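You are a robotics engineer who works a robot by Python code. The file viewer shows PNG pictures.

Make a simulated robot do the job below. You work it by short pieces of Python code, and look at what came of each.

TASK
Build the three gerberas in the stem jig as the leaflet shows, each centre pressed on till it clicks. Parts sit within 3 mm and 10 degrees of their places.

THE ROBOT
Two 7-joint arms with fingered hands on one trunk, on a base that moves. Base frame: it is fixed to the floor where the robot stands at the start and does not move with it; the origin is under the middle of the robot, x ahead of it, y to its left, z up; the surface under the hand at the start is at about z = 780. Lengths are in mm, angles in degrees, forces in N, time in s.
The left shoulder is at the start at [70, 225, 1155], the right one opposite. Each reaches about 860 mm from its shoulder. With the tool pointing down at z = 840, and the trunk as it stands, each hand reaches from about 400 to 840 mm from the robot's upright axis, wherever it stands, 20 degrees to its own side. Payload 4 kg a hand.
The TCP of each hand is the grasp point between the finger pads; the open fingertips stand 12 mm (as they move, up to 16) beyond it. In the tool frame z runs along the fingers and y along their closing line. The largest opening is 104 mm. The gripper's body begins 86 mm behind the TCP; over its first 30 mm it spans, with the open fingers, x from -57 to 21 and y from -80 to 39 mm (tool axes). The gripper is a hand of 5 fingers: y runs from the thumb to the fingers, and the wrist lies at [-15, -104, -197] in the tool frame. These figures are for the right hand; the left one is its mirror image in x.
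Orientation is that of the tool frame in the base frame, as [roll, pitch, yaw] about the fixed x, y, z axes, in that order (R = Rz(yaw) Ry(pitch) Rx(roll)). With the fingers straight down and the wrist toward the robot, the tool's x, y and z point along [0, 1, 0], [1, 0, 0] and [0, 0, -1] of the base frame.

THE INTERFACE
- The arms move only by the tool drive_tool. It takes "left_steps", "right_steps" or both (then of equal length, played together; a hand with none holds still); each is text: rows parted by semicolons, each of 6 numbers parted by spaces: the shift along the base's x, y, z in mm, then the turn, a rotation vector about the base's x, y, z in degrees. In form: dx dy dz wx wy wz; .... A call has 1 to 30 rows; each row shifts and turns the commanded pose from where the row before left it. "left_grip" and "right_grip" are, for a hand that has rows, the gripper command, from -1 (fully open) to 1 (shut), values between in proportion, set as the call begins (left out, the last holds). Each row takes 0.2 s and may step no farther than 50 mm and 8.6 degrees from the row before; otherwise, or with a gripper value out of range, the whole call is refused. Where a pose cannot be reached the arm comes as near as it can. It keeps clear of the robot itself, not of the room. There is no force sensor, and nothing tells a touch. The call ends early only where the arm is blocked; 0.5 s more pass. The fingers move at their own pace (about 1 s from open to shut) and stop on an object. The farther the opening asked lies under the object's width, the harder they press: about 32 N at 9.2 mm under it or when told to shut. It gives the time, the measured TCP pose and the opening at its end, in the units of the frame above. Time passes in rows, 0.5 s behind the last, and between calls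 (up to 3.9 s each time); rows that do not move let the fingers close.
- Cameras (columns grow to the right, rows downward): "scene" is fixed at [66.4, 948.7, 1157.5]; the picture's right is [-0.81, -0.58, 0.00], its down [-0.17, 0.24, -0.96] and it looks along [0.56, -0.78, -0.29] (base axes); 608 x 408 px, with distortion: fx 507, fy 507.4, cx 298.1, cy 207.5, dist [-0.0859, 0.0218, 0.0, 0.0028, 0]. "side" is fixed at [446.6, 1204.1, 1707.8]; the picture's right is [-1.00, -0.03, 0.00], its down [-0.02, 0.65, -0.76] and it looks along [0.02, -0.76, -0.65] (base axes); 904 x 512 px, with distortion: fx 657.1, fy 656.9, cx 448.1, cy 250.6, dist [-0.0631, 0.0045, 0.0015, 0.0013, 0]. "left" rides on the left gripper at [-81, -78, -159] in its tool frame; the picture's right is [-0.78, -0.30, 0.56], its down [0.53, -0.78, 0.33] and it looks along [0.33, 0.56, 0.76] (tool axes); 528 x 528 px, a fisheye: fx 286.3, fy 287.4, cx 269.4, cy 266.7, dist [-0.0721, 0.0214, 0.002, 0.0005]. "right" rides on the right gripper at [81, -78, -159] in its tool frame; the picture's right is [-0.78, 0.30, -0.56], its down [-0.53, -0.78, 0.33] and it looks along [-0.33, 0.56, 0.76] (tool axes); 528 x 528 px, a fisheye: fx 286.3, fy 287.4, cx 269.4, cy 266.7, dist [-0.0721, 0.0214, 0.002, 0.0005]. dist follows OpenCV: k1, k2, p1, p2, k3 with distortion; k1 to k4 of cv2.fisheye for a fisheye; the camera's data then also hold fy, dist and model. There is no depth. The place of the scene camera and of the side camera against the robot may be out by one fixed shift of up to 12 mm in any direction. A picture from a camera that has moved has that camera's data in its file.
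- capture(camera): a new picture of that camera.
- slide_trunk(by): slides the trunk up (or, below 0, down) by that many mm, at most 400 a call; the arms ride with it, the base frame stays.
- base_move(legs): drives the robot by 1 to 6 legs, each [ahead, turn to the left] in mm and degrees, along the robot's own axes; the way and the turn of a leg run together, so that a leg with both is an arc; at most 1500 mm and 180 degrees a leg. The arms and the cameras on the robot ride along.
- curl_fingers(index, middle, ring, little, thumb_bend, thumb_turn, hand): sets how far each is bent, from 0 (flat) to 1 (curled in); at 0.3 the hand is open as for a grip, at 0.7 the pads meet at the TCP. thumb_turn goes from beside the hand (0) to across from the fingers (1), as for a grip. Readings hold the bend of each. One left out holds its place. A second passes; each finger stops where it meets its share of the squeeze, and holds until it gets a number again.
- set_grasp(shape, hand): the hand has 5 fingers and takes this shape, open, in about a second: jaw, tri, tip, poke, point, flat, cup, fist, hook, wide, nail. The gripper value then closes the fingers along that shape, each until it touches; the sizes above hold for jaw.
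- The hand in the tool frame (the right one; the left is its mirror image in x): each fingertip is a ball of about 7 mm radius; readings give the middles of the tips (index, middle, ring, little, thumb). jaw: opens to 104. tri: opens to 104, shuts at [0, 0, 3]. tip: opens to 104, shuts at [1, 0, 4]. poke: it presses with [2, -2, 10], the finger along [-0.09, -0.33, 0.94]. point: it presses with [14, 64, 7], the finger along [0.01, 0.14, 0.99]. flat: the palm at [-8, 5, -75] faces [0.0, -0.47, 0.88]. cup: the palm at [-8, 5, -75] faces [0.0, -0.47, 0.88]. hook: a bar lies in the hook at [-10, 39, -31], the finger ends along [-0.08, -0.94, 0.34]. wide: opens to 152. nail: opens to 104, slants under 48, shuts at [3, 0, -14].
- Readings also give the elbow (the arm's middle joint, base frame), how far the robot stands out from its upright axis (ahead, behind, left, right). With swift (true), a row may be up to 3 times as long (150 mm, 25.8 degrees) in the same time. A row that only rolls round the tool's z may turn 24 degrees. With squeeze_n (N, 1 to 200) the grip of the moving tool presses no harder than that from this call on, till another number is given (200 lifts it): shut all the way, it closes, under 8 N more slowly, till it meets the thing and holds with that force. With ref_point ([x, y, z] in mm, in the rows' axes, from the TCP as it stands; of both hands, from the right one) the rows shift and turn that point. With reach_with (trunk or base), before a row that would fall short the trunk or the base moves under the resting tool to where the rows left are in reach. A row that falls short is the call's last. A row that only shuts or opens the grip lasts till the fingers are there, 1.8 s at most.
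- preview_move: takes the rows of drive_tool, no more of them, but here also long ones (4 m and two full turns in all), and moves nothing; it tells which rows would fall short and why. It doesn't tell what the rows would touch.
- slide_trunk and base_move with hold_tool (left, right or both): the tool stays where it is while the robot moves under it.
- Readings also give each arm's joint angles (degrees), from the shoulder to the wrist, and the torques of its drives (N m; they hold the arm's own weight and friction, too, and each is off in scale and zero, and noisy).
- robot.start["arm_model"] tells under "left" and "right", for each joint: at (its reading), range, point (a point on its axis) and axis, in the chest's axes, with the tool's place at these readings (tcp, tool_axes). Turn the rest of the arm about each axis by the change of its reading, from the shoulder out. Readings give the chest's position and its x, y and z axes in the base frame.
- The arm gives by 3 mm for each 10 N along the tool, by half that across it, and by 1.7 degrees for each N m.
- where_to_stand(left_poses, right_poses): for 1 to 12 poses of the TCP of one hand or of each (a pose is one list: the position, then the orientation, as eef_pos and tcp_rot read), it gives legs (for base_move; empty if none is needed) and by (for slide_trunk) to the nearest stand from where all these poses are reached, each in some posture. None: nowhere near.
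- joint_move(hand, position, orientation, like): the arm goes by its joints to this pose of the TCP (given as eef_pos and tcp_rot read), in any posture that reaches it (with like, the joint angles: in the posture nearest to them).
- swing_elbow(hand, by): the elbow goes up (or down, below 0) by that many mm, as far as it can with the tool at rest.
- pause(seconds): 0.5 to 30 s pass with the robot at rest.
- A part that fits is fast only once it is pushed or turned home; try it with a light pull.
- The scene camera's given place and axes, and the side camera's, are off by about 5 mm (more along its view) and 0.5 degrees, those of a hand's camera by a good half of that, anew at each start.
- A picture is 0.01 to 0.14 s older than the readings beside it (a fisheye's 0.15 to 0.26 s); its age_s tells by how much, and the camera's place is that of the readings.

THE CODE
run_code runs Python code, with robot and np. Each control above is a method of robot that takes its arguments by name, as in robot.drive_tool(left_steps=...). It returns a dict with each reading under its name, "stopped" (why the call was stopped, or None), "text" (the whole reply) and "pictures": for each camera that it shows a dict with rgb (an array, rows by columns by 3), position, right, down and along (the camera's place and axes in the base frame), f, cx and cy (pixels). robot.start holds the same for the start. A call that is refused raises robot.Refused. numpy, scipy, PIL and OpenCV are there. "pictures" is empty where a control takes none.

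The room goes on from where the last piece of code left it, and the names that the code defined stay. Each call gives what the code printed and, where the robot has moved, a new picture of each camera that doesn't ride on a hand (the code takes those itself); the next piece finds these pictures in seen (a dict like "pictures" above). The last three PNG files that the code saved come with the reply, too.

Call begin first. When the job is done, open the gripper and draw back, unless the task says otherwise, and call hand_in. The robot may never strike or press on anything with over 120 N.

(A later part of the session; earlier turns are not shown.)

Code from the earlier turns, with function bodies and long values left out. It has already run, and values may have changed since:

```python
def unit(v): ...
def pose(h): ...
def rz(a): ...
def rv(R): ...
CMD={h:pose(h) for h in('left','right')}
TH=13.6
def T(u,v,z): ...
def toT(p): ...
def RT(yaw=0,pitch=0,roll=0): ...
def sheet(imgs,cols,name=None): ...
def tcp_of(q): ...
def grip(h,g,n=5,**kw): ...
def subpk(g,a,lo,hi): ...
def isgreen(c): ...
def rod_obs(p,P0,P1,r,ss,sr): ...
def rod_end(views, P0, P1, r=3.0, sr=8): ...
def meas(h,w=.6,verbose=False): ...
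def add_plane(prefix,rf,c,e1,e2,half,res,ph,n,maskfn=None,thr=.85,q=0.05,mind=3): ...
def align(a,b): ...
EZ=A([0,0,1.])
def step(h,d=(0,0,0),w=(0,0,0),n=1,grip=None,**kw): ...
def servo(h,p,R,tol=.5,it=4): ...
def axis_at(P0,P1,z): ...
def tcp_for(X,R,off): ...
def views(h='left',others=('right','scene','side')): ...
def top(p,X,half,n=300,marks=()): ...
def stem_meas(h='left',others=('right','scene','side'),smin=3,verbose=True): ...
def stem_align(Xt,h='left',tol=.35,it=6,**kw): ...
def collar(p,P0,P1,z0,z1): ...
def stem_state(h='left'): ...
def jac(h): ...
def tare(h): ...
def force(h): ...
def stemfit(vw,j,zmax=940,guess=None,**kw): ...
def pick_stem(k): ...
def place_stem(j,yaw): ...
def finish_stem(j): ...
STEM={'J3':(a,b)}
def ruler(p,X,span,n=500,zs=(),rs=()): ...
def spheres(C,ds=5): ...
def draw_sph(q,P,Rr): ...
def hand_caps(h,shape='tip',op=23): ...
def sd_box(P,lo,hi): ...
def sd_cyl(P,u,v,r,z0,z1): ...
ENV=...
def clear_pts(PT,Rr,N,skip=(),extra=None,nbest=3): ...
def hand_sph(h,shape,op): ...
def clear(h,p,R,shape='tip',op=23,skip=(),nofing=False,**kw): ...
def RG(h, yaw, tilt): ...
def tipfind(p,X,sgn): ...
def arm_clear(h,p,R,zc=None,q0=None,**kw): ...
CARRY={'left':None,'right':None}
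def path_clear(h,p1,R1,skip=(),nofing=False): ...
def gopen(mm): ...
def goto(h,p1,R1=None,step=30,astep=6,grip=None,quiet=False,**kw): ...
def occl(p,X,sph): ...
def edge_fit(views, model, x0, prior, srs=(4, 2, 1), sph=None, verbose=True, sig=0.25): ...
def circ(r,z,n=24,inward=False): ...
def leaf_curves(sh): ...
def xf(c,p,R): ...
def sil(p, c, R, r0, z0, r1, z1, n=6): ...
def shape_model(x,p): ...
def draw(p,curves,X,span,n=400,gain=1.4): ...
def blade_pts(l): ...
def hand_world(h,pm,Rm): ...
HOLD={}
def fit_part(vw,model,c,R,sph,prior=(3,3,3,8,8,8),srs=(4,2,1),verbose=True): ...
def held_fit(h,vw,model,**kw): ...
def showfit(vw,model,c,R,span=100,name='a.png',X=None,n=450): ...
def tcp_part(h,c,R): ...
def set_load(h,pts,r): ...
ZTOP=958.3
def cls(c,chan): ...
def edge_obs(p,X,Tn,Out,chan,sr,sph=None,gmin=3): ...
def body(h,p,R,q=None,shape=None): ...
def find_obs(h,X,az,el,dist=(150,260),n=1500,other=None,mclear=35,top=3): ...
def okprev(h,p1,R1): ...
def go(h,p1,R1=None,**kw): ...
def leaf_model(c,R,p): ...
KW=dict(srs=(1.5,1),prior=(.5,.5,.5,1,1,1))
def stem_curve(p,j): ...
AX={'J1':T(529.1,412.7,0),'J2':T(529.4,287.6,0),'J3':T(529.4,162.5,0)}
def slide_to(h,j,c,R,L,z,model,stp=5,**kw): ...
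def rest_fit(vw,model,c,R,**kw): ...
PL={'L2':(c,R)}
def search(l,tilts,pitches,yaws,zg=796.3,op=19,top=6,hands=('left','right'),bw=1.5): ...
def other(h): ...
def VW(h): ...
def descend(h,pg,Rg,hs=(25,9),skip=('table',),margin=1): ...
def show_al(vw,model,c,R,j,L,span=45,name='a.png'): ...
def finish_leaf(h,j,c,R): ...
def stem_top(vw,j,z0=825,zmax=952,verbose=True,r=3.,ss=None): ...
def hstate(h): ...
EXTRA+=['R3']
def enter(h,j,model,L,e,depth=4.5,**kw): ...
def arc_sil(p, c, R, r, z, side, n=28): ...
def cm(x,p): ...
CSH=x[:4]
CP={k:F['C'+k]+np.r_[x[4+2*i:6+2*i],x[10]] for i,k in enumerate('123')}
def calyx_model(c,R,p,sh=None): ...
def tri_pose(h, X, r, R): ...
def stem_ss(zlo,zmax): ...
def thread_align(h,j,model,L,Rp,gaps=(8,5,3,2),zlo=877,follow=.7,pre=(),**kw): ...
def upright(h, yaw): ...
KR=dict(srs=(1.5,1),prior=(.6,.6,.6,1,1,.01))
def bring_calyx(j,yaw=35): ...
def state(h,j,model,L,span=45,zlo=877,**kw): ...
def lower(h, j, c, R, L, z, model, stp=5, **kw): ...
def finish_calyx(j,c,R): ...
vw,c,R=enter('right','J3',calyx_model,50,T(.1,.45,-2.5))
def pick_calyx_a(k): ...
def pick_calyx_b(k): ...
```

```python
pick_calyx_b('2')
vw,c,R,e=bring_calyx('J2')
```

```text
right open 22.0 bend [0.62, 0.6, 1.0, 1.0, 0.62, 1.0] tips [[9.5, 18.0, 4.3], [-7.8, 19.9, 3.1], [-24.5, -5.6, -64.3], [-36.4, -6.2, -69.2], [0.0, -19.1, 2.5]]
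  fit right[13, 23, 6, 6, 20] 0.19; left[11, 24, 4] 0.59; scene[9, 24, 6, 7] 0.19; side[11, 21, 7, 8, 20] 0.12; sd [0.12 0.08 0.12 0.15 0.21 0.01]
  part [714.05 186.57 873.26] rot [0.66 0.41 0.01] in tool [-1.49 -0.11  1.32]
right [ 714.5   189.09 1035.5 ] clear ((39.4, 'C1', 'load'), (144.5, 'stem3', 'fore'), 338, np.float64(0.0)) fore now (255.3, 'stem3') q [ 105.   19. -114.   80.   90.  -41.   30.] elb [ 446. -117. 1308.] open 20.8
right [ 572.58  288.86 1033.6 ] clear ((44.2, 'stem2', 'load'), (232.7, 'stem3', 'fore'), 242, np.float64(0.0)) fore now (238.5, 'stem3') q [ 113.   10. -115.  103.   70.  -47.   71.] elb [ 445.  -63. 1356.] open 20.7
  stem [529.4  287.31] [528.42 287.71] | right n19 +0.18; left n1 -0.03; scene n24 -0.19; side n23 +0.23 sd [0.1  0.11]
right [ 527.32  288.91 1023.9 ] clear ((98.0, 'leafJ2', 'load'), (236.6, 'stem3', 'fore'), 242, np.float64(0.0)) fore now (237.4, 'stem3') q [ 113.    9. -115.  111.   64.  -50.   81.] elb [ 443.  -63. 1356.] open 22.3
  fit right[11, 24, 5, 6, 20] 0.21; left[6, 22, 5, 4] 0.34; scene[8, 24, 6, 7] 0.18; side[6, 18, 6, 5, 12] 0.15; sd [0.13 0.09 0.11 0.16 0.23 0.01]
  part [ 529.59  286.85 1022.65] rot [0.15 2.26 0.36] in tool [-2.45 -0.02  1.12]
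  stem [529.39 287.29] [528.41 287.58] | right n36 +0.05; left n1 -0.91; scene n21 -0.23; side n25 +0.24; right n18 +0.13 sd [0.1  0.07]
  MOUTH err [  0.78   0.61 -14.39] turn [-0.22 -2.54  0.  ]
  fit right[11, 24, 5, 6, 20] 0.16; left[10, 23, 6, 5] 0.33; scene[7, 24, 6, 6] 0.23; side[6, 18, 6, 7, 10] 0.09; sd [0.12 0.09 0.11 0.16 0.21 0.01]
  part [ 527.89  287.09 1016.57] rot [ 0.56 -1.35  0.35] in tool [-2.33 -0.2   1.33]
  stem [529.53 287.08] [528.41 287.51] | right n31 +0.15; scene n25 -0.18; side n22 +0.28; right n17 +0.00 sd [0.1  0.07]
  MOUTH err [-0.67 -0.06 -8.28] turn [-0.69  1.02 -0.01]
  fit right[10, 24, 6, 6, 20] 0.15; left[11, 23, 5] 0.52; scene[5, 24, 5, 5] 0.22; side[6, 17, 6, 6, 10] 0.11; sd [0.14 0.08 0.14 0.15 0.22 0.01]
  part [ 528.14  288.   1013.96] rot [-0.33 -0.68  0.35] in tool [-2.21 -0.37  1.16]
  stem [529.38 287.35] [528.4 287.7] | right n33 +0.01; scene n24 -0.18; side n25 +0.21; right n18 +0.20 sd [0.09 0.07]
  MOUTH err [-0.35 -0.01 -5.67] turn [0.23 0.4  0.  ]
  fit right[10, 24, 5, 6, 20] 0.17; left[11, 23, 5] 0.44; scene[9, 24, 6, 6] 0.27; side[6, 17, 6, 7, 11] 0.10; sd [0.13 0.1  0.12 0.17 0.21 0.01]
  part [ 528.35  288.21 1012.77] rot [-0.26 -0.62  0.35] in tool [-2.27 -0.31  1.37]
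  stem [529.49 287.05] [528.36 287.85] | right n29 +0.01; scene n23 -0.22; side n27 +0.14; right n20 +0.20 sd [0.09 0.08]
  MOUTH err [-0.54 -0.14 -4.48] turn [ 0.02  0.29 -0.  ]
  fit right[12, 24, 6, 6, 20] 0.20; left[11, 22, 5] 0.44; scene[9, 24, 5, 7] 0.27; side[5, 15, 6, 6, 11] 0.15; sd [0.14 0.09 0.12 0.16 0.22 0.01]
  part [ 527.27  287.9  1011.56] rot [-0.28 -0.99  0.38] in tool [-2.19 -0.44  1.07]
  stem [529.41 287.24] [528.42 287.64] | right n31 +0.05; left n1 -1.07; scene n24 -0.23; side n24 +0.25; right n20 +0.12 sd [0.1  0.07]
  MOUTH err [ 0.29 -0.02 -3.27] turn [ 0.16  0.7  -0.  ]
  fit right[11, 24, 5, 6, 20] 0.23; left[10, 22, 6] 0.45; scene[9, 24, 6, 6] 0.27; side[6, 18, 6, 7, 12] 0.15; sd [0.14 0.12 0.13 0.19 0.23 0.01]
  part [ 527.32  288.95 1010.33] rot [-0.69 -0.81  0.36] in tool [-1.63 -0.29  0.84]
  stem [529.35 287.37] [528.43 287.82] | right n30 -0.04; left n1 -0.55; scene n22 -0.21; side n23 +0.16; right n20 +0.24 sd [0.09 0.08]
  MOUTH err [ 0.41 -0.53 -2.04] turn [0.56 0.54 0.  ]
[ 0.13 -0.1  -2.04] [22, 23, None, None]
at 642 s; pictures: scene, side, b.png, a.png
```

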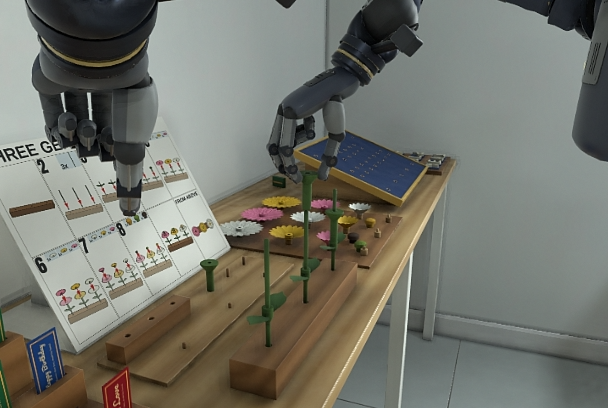

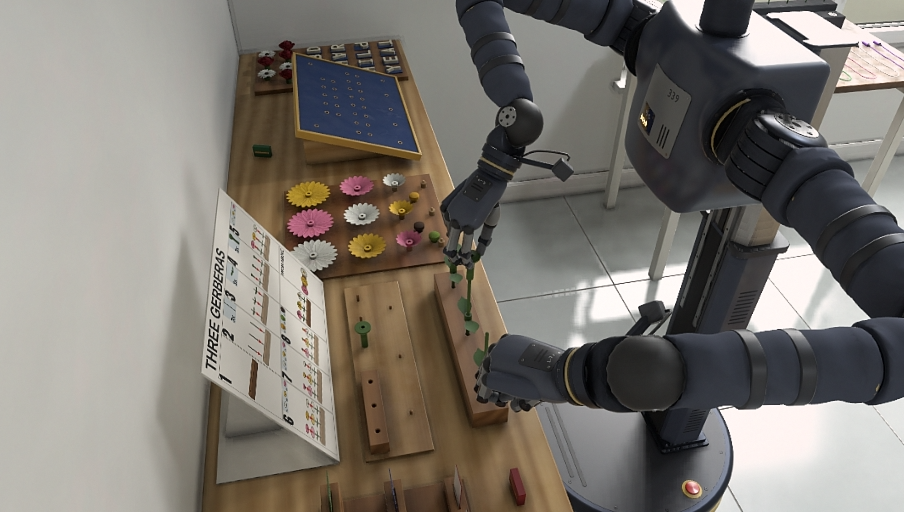

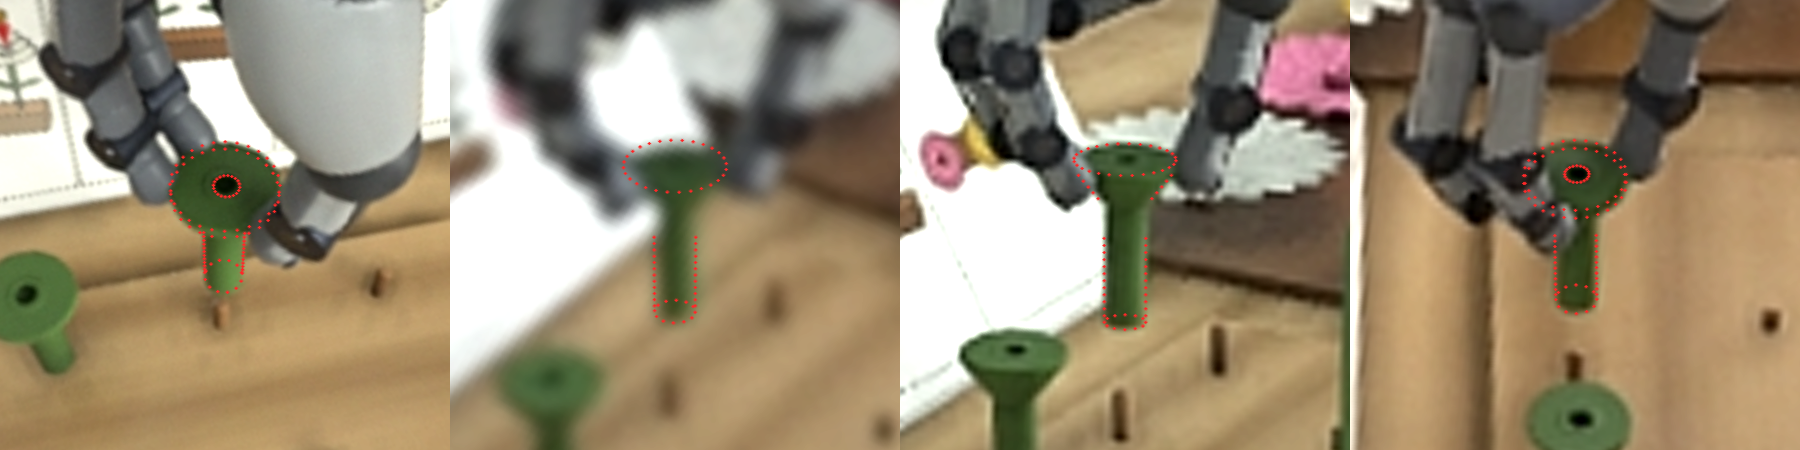

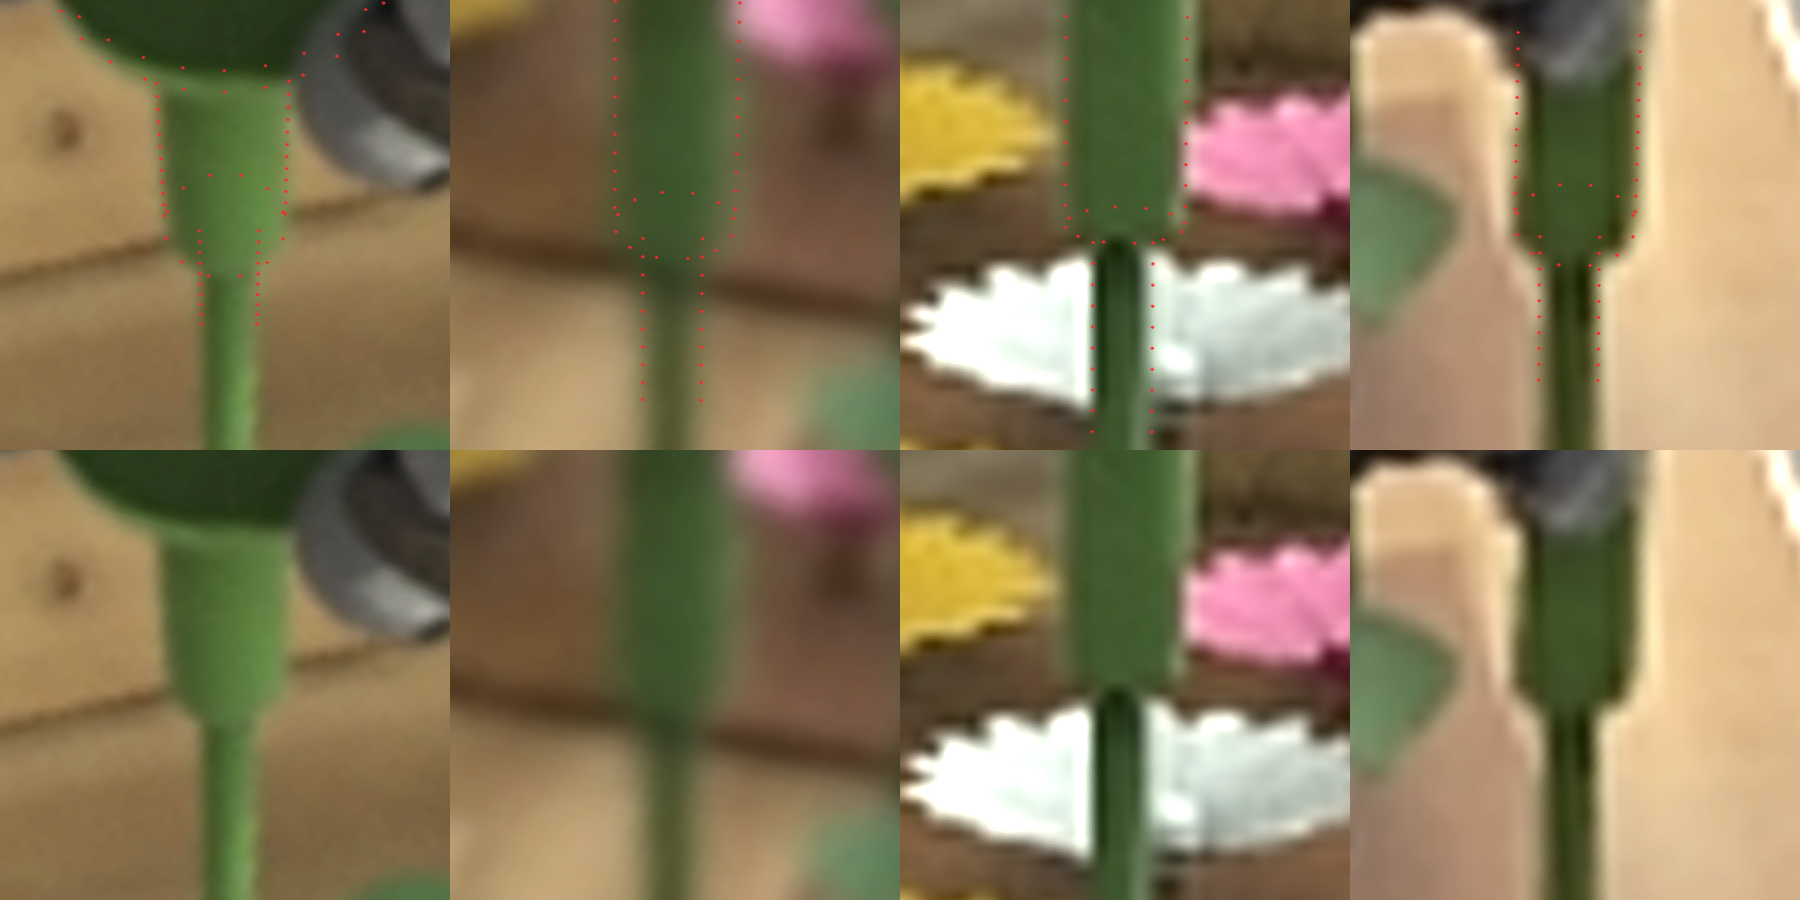

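```python
vw,c,R=enter('right','J2',calyx_model,50,e)
finish_calyx('J2',c,R)
```

```text
fit right[9, 24, 5, 7, 20] 0.21; left[8, 23, 4] 0.50; scene[9, 24, 5, 6] 0.22; side[6, 18, 6, 7, 10] 0.13; sd [0.14 0.11 0.11 0.2  0.23 0.01]
  part [ 527.95  288.44 1003.27] rot [ 1.04 -0.52  0.33] in tool [-2.31 -0.63  1.13]
  stem [529.39 287.89] [528.46 288.84] | right n27 +0.06; left n1 -0.40; scene n19 -0.10; side n24 +0.08 sd [0.1  0.11]
  mouth z 953.3 off [ 0.09 -0.54] force [ 0.4   0.48 -0.47]
slip 0.82
clear ((38.5, 'stem2', np.str_('mid1')), (203.2, 'stem3', 'fore'), 245, np.float64(0.0))
  fit right[12, 23, 5, 6, 20] 0.26; left[9, 24, 6] 0.61; scene[8, 24, 6, 7] 0.20; side[5, 16, 6, 7, 12] 0.10; sd [0.12 0.11 0.11 0.18 0.2  0.01]
  part [529.06 286.71 985.33] rot [-1.56 -0.55 -0.07] in tool [-2.59 -0.29  1.29]
  stem [529.65 287.2 ] [528.89 285.36] | right n24 -0.01; scene n11 -0.10; side n16 +0.01 sd [0.16 0.11]
  mouth z 935.3 off [-0.53  0.32] force [ 0.7  -0.12 -0.67]
clear ((14.2, 'stem2', np.str_('thb1')), (172.6, 'stem2', 'fore'), 248, np.float64(0.0))
  fit right[12, 22, 6, 6, 11] 0.16; left[11, 20, 3] 0.25; scene[8, 24, 6, 5] 0.25; side[5, 12, 5, 7, 3] 0.17; sd [0.16 0.1  0.13 0.17 0.27 0.01]
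  part [529.17 287.68 949.28] rot [-0.44  0.21  0.42] in tool [-2.67 -0.52  1.69]
  stem [529.48 287.59] [529.71 287.28] | right n6 +0.04; scene n13 -0.04; side n1 +0.32 sd [0.49 0.27]
  mouth z 899.3 off [0.62 0.11] force [ 1.16  0.3  -1.04]
clear ((11.3, 'stem2', np.str_('rng1')), (151.8, 'stem3', 'fore'), 255, np.float64(0.0))
  fit right[11, 21, 1, 6, 13] 0.13; left[12, 15, 3, 8, 9] 0.31; scene[9, 20, 2, 6] 0.17; side[6, 10, 6, 6, 3] 0.25; sd [0.17 0.11 0.13 0.18 0.29 0.01]
  part [529.16 287.79 927.94] rot [-0.23 -0.34  0.45] in tool [-2.66 -0.76  1.91]
  stem [529.65 287.34] [530.87 286.49] | right n8 +0.01; scene n10 -0.02; side n1 +0.48 sd [0.71 0.6 ]
  mouth z 877.9 off [ 0.71 -0.61] force [ 1.73  0.46 -1.18]
clear ((9.8, 'stem2', np.str_('rng1')), (147.0, 'stem3', 'fore'), 256, np.float64(0.0))
  fit right[11, 20, 2, 6, 12] 0.21; left[11, 15, 4, 7, 17] 0.25; scene[10, 18, 2, 5] 0.20; side[6, 10, 4, 7, 6] 0.15; sd [0.14 0.1  0.15 0.19 0.26 0.01]
  part [529.45 287.99 922.2 ] rot [-0.34 -0.11  0.4 ] in tool [-2.48 -0.79  1.62]
  stem [529.67 287.38] [531.09 286.54] | right n9 +0.04; left n1 -0.07; scene n10 -0.05; side n2 +0.41 sd [0.69 0.59]
  mouth z 872.2 off [ 0.67 -0.63] force [ 0.13 -0.08 -0.6 ]
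right open 40.4 bend [0.54, 0.54, 0.95, 0.96, 0.55, 1.0] tips [[9.7, 27.8, 4.8], [-9.4, 27.6, 4.0], [-25.0, -7.0, -54.7], [-37.2, -7.8, -61.9], [-0.3, -28.9, 2.9]]
right [ 528.04  290.17 1006.  ] clear ((17.7, 'stem2', 'thb2'), (188.6, 'stem3', 'fore'), 242, np.float64(0.0)) fore now (221.5, 'stem3') q [ 105.   10. -110.  111.   59.  -56.   79.] elb [ 457.  -70. 1313.] open 40.4
Traceback (most recent call last):
  File "code84", line 25, in finish_calyx
    vw=VW(h); c,R=rest_fit(vw,calyx_model,c,R,srs=(3,1.5,1),prior=(3,3,3,5,5,.01)); stem_top(vw,j,ss=stem_ss(926,956)); showfit(vw,calyx_model,c,R,130,name='b.png',X=c-[0,0,20]); PL['C'+j[1]]=(c,R)
                  ~~~~~~~~^^^^^^^^^^^^^^^^^^^^^^^^^^^^^^^^^^^^^^^^^^^^^^^^^^^^^^^^
  File "code60", line 9, in rest_fit
    c,R=fit_part(vw,model,c,R,hand_world(vw[0]['cam'],*tcp_of(vw[0])),**kw); print('  rest',toT(c),'rot',toT(rv(R@rz(-TH)))); return c,R
        ~~~~~~~~^^^^^^^^^^^^^^^^^^^^^^^^^^^^^^^^^^^^^^^^^^^^^^^^^^^^^^^^^^^
  File "code52", line 15, in fit_part
    x,O=edge_fit(vw,lambda x,p:model(c+x[:3],rvm(x[3:])@R,p),np.zeros(6),A(prior,float),srs,sph,verbose)
        ~~~~~~~~^^^^^^^^^^^^^^^^^^^^^^^^^^^^^^^^^^^^^^^^^^^^^^^^^^^^^^^^^^^^^^^^^^^^^^^^^^^^^^^^^^^^^^^^
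  File "code51", line 30, in edge_fit
    s=least_squares(f,x,loss='cauchy',f_scale=1.5,max_nfev=15,x_scale=prior); x=s.x
ValueError: could not broadcast input array from shape (201,) into shape (233,)
at 657 s; pictures: scene, side, a.png
```

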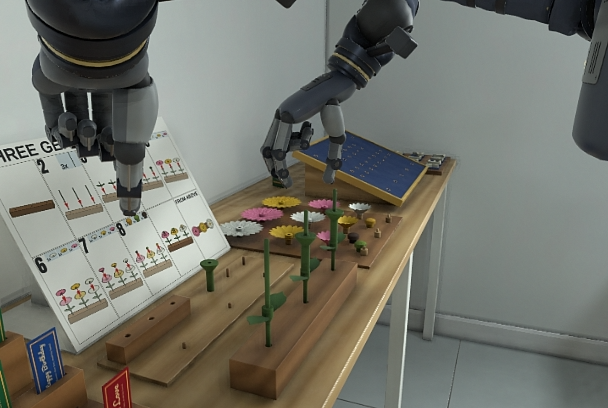

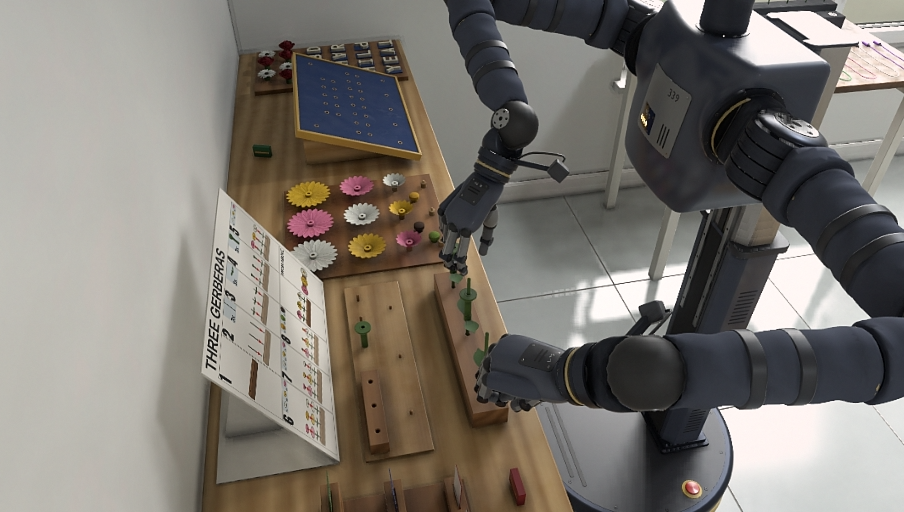

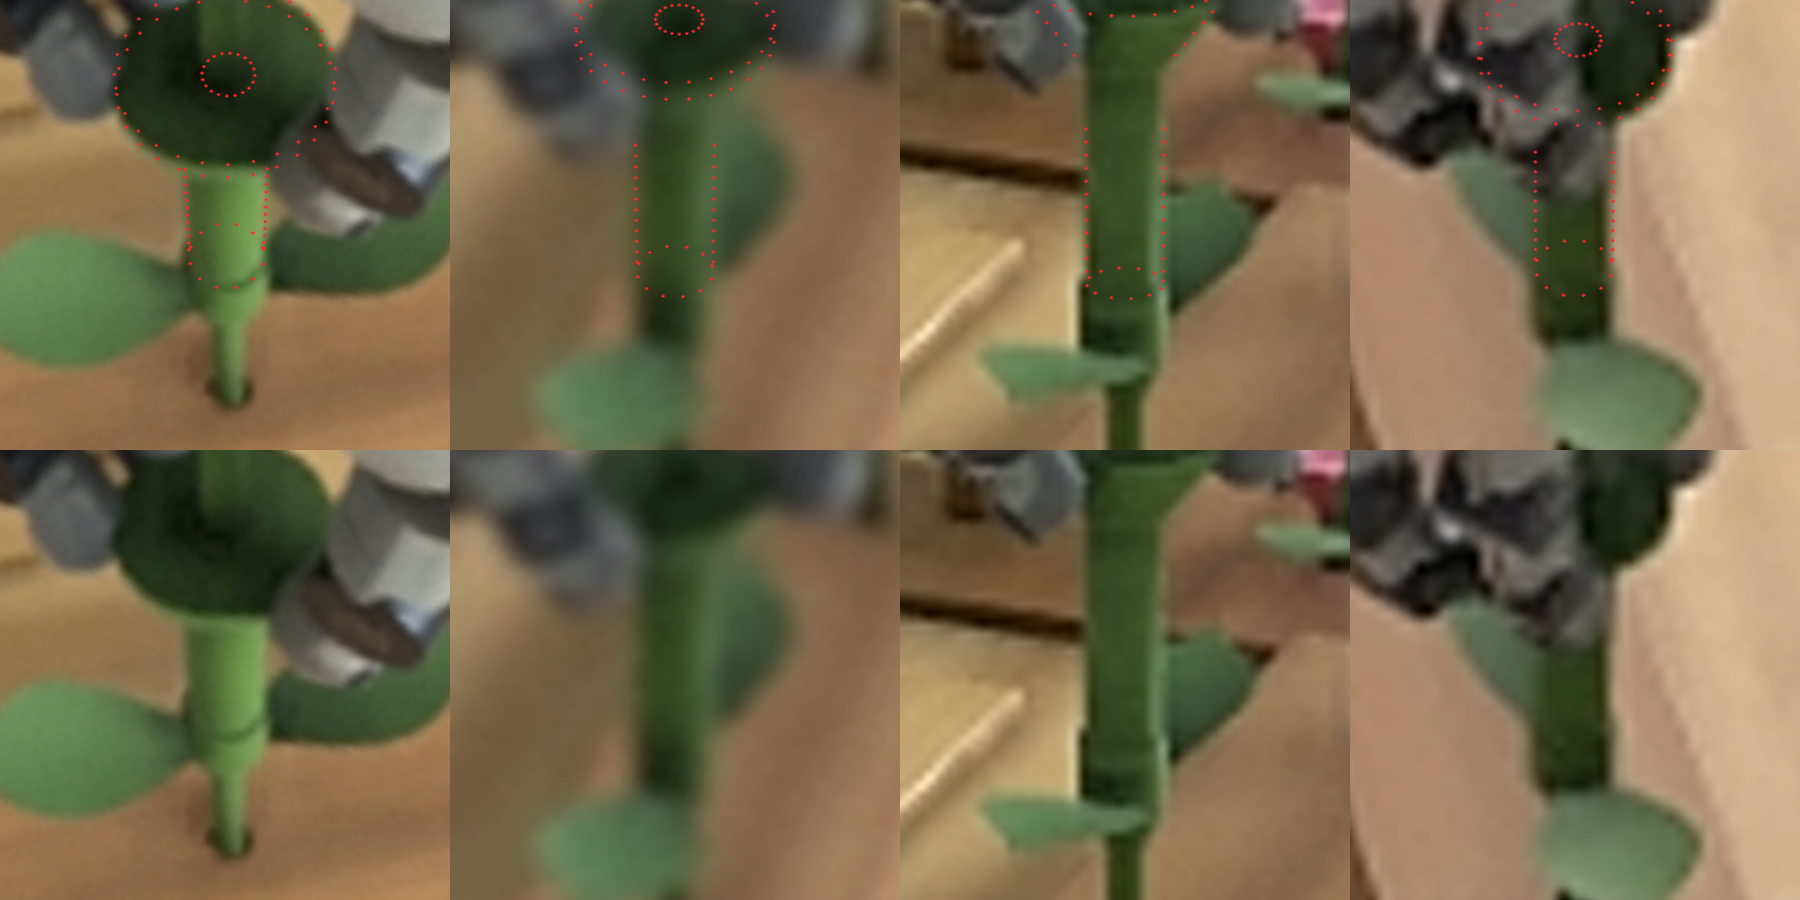

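```python
def elev(p,c,R):
    key=('el',)+tuple(np.round(np.asarray(c)/1e4).astype(int))
    if 'elc' not in p or np.linalg.norm(p['elc'][0]-c)>15:
        p['elc']=(np.array(c),(p['position']-c)@R[:,2]/np.linalg.norm(p['position']-c))
    return p['elc'][1]
def calyx_model(c,R,p,sh=None):
    rr,rt,z1,z2=CSH if sh is None else sh
    el=elev(p,c,R)
    o=[arc_sil(p,c,R,rr,0,1)+('green',1),sil(p,c,R,rt,-24,rt,-48,12)+('green',1),arc_sil(p,c,R,rt,-50,-1,12)+('green',.7)]
    if el>.6: o+=[arc_sil(p,c,R,rr,z1,-1)+('green',1),xf(circ(3.5,0,20,True),c-[.46,.45,0],R)+('lum',.5)]
    if el<.45: o+=[sil(p,c,R,rr*.85+rt*.15,z1*.85+z2*.15,rr*.2+rt*.8,z1*.2+z2*.8,5)+('green',.7)]
    return o
j='J2'; h='right'
vw=VW(h); c,R=rest_fit(vw,calyx_model,AX[j]+[0,0,922],rz(TH),srs=(3,1.5,1),prior=(3,3,3,5,5,.01)); stem_top(vw,j,ss=stem_ss(926,956)); showfit(vw,calyx_model,c,R,130,name='b.png',X=c-[0,0,20]); PL['C'+j[1]]=(c,R)
u,v,_=toT(AX[j]); ENV['cal'+j]=('c',u,v,15,905,922.5); ENV['calt'+j]=('c',u,v,6,872,910)
pick_calyx_a('1')
```

```text
fit right[14, 7, 1, 8, 12] 0.29; left[14, 15, 4, 12, 20] 0.35; scene[13, 18, 2, 10] 0.21; side[14, 18, 4, 10, 17] 0.16; sd [0.11 0.1  0.13 0.24 0.22 0.01]
  rest [529.84 287.14 921.98] rot [-0.46  0.21 -0.  ]
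  stem [529.55 287.55] [529.29 287.02] | right n5 -0.10; left n2 -0.19; scene n21 -0.07; side n16 -0.03 sd [0.09 0.18]
right [ 528.57  290.25 1039.7 ] clear ((53.6, 'stem2', 'thb2'), (253.4, 'stem3', 'fore'), 239, np.float64(0.0)) fore now (253.0, 'stem3') q [ 108.   11. -107.  111.   64.  -58.   75.] elb [ 452.  -73. 1333.] open 40.4
right [ 714.52  247.01 1039.3 ] clear ((72.6, 'stem2', 'thb2'), (239.4, 'stem3', 'fore'), 247, np.float64(0.0)) fore now (252.1, 'stem3') q [ 100.   12. -106.   74.   84.  -47.   33.] elb [ 463.  -78. 1288.] open 40.4
right [714.44 247.96 988.  ] clear ((115.7, 'leaflet6', 'mid2'), (206.2, 'stem3', 'fore'), 290, np.float64(0.0)) fore now (207.4, 'stem3') q [  97.   11. -110.   73.   81.  -42.   36.] elb [ 463.  -71. 1266.] open 40.4
right [714.77 249.32 897.4 ] clear ((52.7, 'C1', 'idx2'), (128.8, 'stem3', 'fore'), 286, np.float64(0.0)) fore now (129.1, 'stem3') q [  88.    8. -114.   68.   73.  -35.   40.] elb [ 465.  -55. 1214.] open 40.4
right [714.58 247.72 859.1 ] clear ((51.8, 'leaflet1', 'mid2'), (98.6, 'stem3', 'fore'), 292, np.float64(0.0)) fore now (98.7, 'stem3') q [  84.    7. -114.   64.   71.  -32.   38.] elb [ 465.  -47. 1186.] open 40.4
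  servo [ 0.11 -0.49 -0.13] [-0.01  0.1  -0.41] 27
  servo [ 0.64  0.75 -0.13] [ 0.28 -0.31  0.1 ] 27
at grasp, off [-0.11  0.34  0.18] force [ 2.87  2.34 -2.77]
at 668 s; pictures: scene, side, b.png, a.png
```

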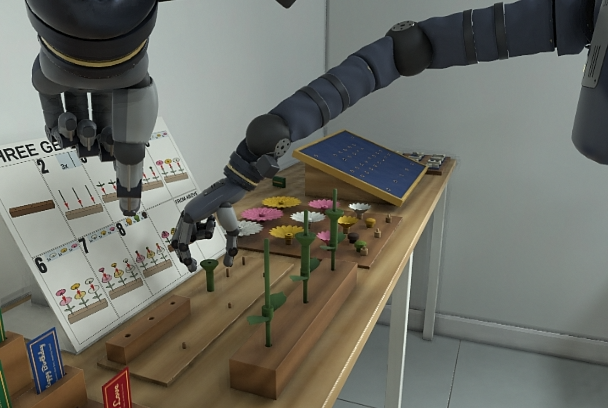

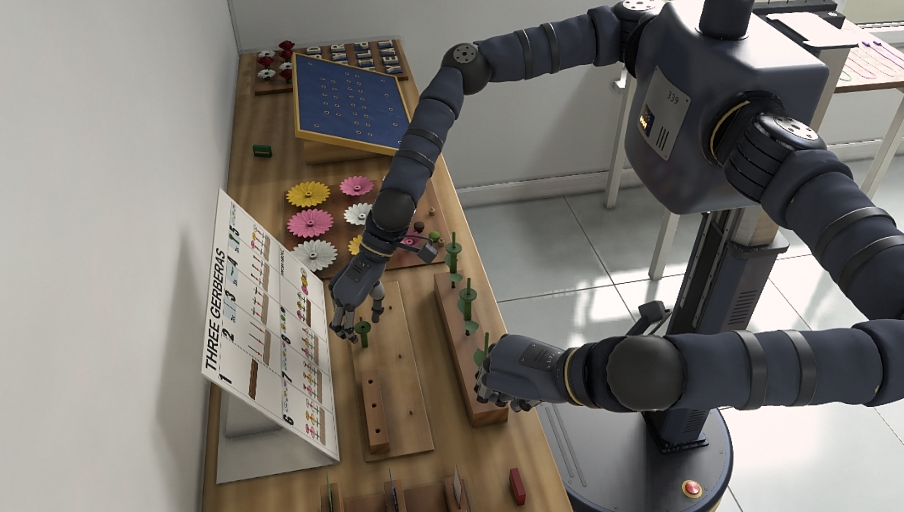

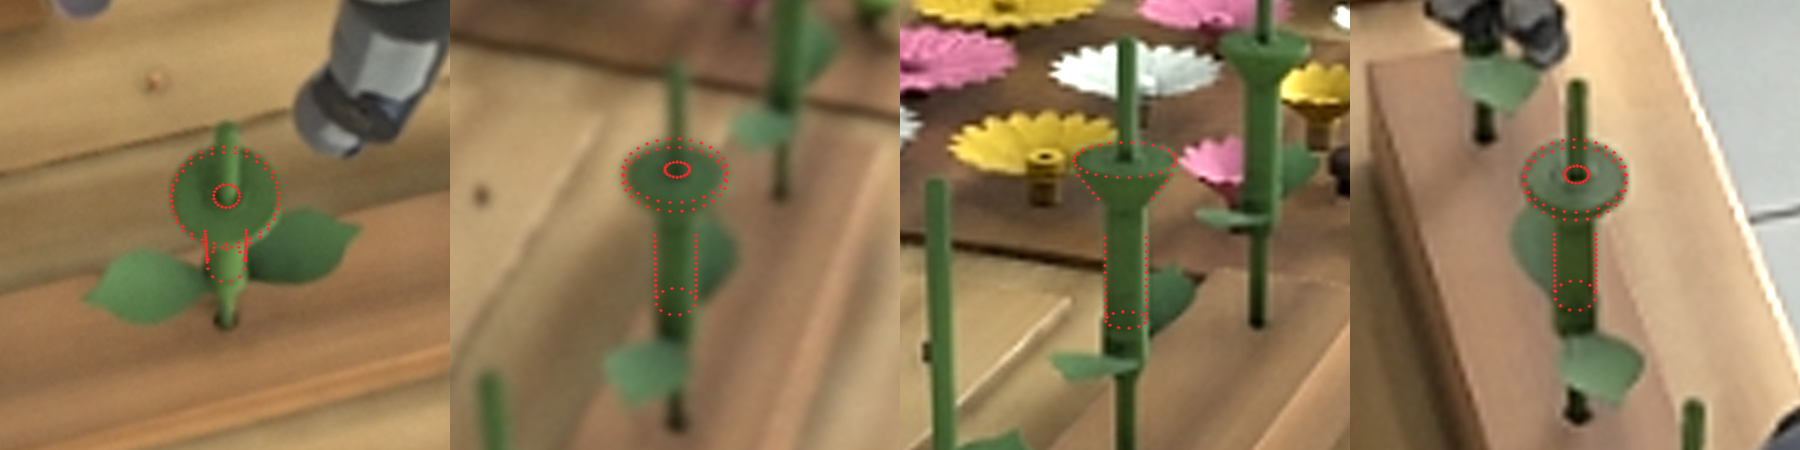

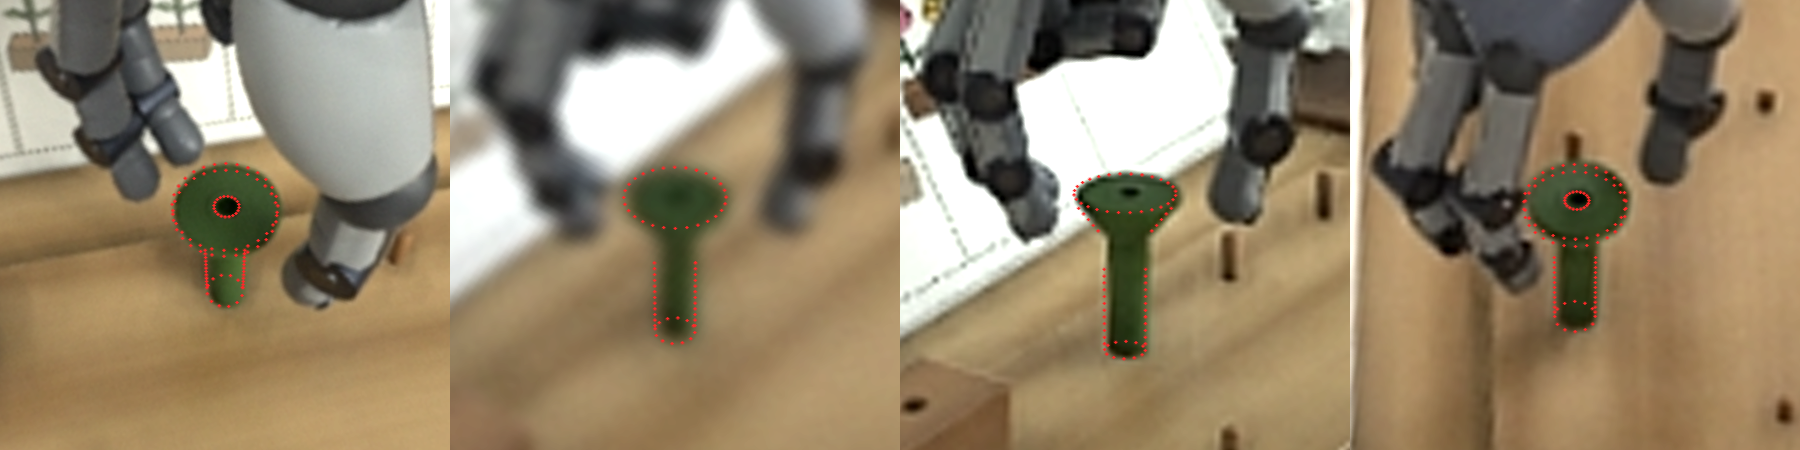

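```python
pick_calyx_b('1')
vw,c,R,e=bring_calyx('J1')
```

```text
right open 20.8 bend [0.62, 0.61, 1.0, 1.0, 0.62, 1.0] tips [[8.3, 17.3, 4.0], [-9.3, 18.8, 4.6], [-25.7, -5.3, -62.4], [-36.6, -6.2, -69.0], [-0.2, -18.2, 2.9]]
  fit right[11, 23, 6, 7, 18] 0.15; left[11, 24, 6] 0.64; scene[10, 24, 6, 6] 0.10; side[10, 20, 7, 8, 20] 0.12; sd [0.11 0.08 0.11 0.14 0.2  0.01]
  part [713.93 245.52 872.9 ] rot [ 0.12  1.24 -0.02] in tool [-1.4  -0.56  1.47]
right [ 710.83  246.67 1036.  ] clear ((68.3, 'leaflet0', 'load'), (138.3, 'stem3', 'fore'), 278, np.float64(0.0)) fore now (249.8, 'stem3') q [ 101.   12. -107.   74.   85.  -47.   33.] elb [ 461.  -77. 1286.] open 20.9
right [ 572.48  413.48 1033.2 ] clear ((45.2, 'stem1', 'load'), (231.1, 'stem2', 'fore'), 119, np.float64(0.0)) fore now (235.4, 'stem2') q [ 96.  -7. -97.  82.  64. -64.  63.] elb [ 463.   36. 1266.] open 20.9
  stem [529.55 411.52] [529.27 411.11] | right n22 +0.31; left n22 +0.49; scene n40 -0.19; side n19 +0.21 sd [0.11 0.11]
right [ 528.87  412.71 1025.1 ] clear ((98.0, 'leafJ1', 'load'), (233.3, 'stem2', 'fore'), 119, np.float64(0.0)) fore now (229.6, 'stem3') q [ 91.  -7. -93.  91.  57. -71.  68.] elb [ 467.   31. 1235.] open 20.9
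  fit right[8, 24, 5, 6, 20] 0.26; left[10, 24, 6] 0.41; scene[8, 24, 5, 7] 0.27; side[5, 16, 6, 7, 8] 0.09; sd [0.12 0.08 0.11 0.16 0.2  0.01]
  part [ 529.61  411.29 1023.2 ] rot [2.01 0.47 0.39] in tool [-1.14 -0.99  0.62]
  stem [529.2  412.02] [529.27 411.54] | right n29 -0.25; left n13 +0.51; scene n39 -0.23; side n19 +0.03; right n24 +0.67 sd [0.09 0.09]
  MOUTH err [  0.08  -1.51 -14.94] turn [-1.87 -0.46 -0.  ]
  fit right[9, 24, 5, 6, 20] 0.21; left[4, 24, 6] 0.33; scene[7, 24, 6, 6] 0.12; side[5, 14, 6, 6, 1] 0.38; sd [0.12 0.08 0.1  0.17 0.21 0.01]
  part [ 529.6   409.21 1016.14] rot [ 0.25 -0.49  0.5 ] in tool [-1.37 -0.82  1.05]
  stem [530.01 410.9 ] [529.24 411.  ] | right n33 +0.12; left n14 +0.50; scene n38 -0.20; side n20 +0.29; right n23 +0.06 sd [0.11 0.06]
  MOUTH err [-0.79  1.57 -7.84] turn [-0.28  0.27 -0.  ]
  fit right[11, 24, 5, 6, 20] 0.34; left[9, 24, 5] 0.41; scene[10, 23, 6, 6] 0.19; side[5, 13, 5, 6, 1] 0.18; sd [0.14 0.11 0.1  0.21 0.22 0.01]
  part [ 529.9   411.94 1012.91] rot [-1.58 -1.38  0.42] in tool [-1.52 -0.62  2.05]
  stem [529.54 411.43] [529.24 411.54] | right n35 -0.06; left n20 +0.48; scene n40 -0.20; side n19 +0.07; right n22 +0.64 sd [0.09 0.08]
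  MOUTH err [-1.87  0.97 -4.65] turn [1.54 1.29 0.  ]
  fit right[10, 24, 5, 5, 20] 0.34; left[10, 24, 5, 7, 12] 0.32; scene[10, 24, 6, 7] 0.15; side[7, 14, 6, 6, 12] 0.11; sd [0.1  0.09 0.09 0.17 0.17 0.01]
  part [ 529.2   411.24 1013.11] rot [-0.58 -0.72  0.37] in tool [-1.23 -1.    1.53]
  stem [529.19 411.82] [529.36 411.65] | right n32 -0.15; left n24 +0.46; scene n40 -0.20; side n19 +0.09; right n23 +0.67 sd [0.09 0.09]
  MOUTH err [-0.47  0.91 -4.81] turn [0.63 0.77 0.  ]
  fit right[10, 24, 5, 5, 20] 0.32; left[9, 24, 6, 6, 10] 0.22; scene[10, 24, 6, 7] 0.20; side[6, 13, 6, 6, 12] 0.10; sd [0.1  0.09 0.1  0.19 0.17 0.01]
  part [ 528.23  412.35 1013.84] rot [-0.43 -0.57  0.4 ] in tool [-1.37 -0.78  1.71]
  stem [529.34 411.71] [529.34 411.56] | right n29 -0.14; left n27 +0.42; scene n41 -0.18; side n19 +0.11; right n20 +0.76 sd [0.09 0.08]
  MOUTH err [ 0.61 -0.42 -5.54] turn [0.47 0.57 0.  ]
  fit right[10, 24, 6, 5, 20] 0.37; left[10, 24, 5, 6, 11] 0.36; scene[10, 24, 5, 7] 0.23; side[5, 13, 6, 6, 7] 0.18; sd [0.11 0.1  0.09 0.19 0.19 0.01]
  part [ 528.9   412.26 1011.57] rot [-0.59 -0.38  0.36] in tool [-1.26 -1.    1.53]
  stem [529.19 412.09] [529.28 411.68] | right n35 -0.16; left n18 +0.50; scene n41 -0.17; side n19 +0.00; right n22 +0.78 sd [0.09 0.1 ]
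  MOUTH err [ 0.05 -0.07 -3.27] turn [0.7  0.41 0.  ]
  fit right[10, 24, 5, 5, 20] 0.39; left[5, 24, 4, 7, 10] 0.26; scene[10, 23, 5, 7] 0.17; side[5, 13, 6, 6, 9] 0.24; sd [0.13 0.11 0.1  0.22 0.22 0.01]
  part [ 528.75  411.97 1009.45] rot [-0.18 -0.17  0.45] in tool [-1.46 -0.62  1.93]
  stem [529.69 411.3 ] [529.36 411.25] | right n31 -0.05; left n21 +0.34; scene n42 -0.18; side n19 +0.25; right n23 +0.40 sd [0.11 0.08]
  MOUTH err [ 0.46 -0.56 -1.15] turn [0.2  0.08 0.  ]
[ 0.14 -0.11 -1.15] [8, 20, None, None]
at 691 s; pictures: scene, side, b.png, a.png
```

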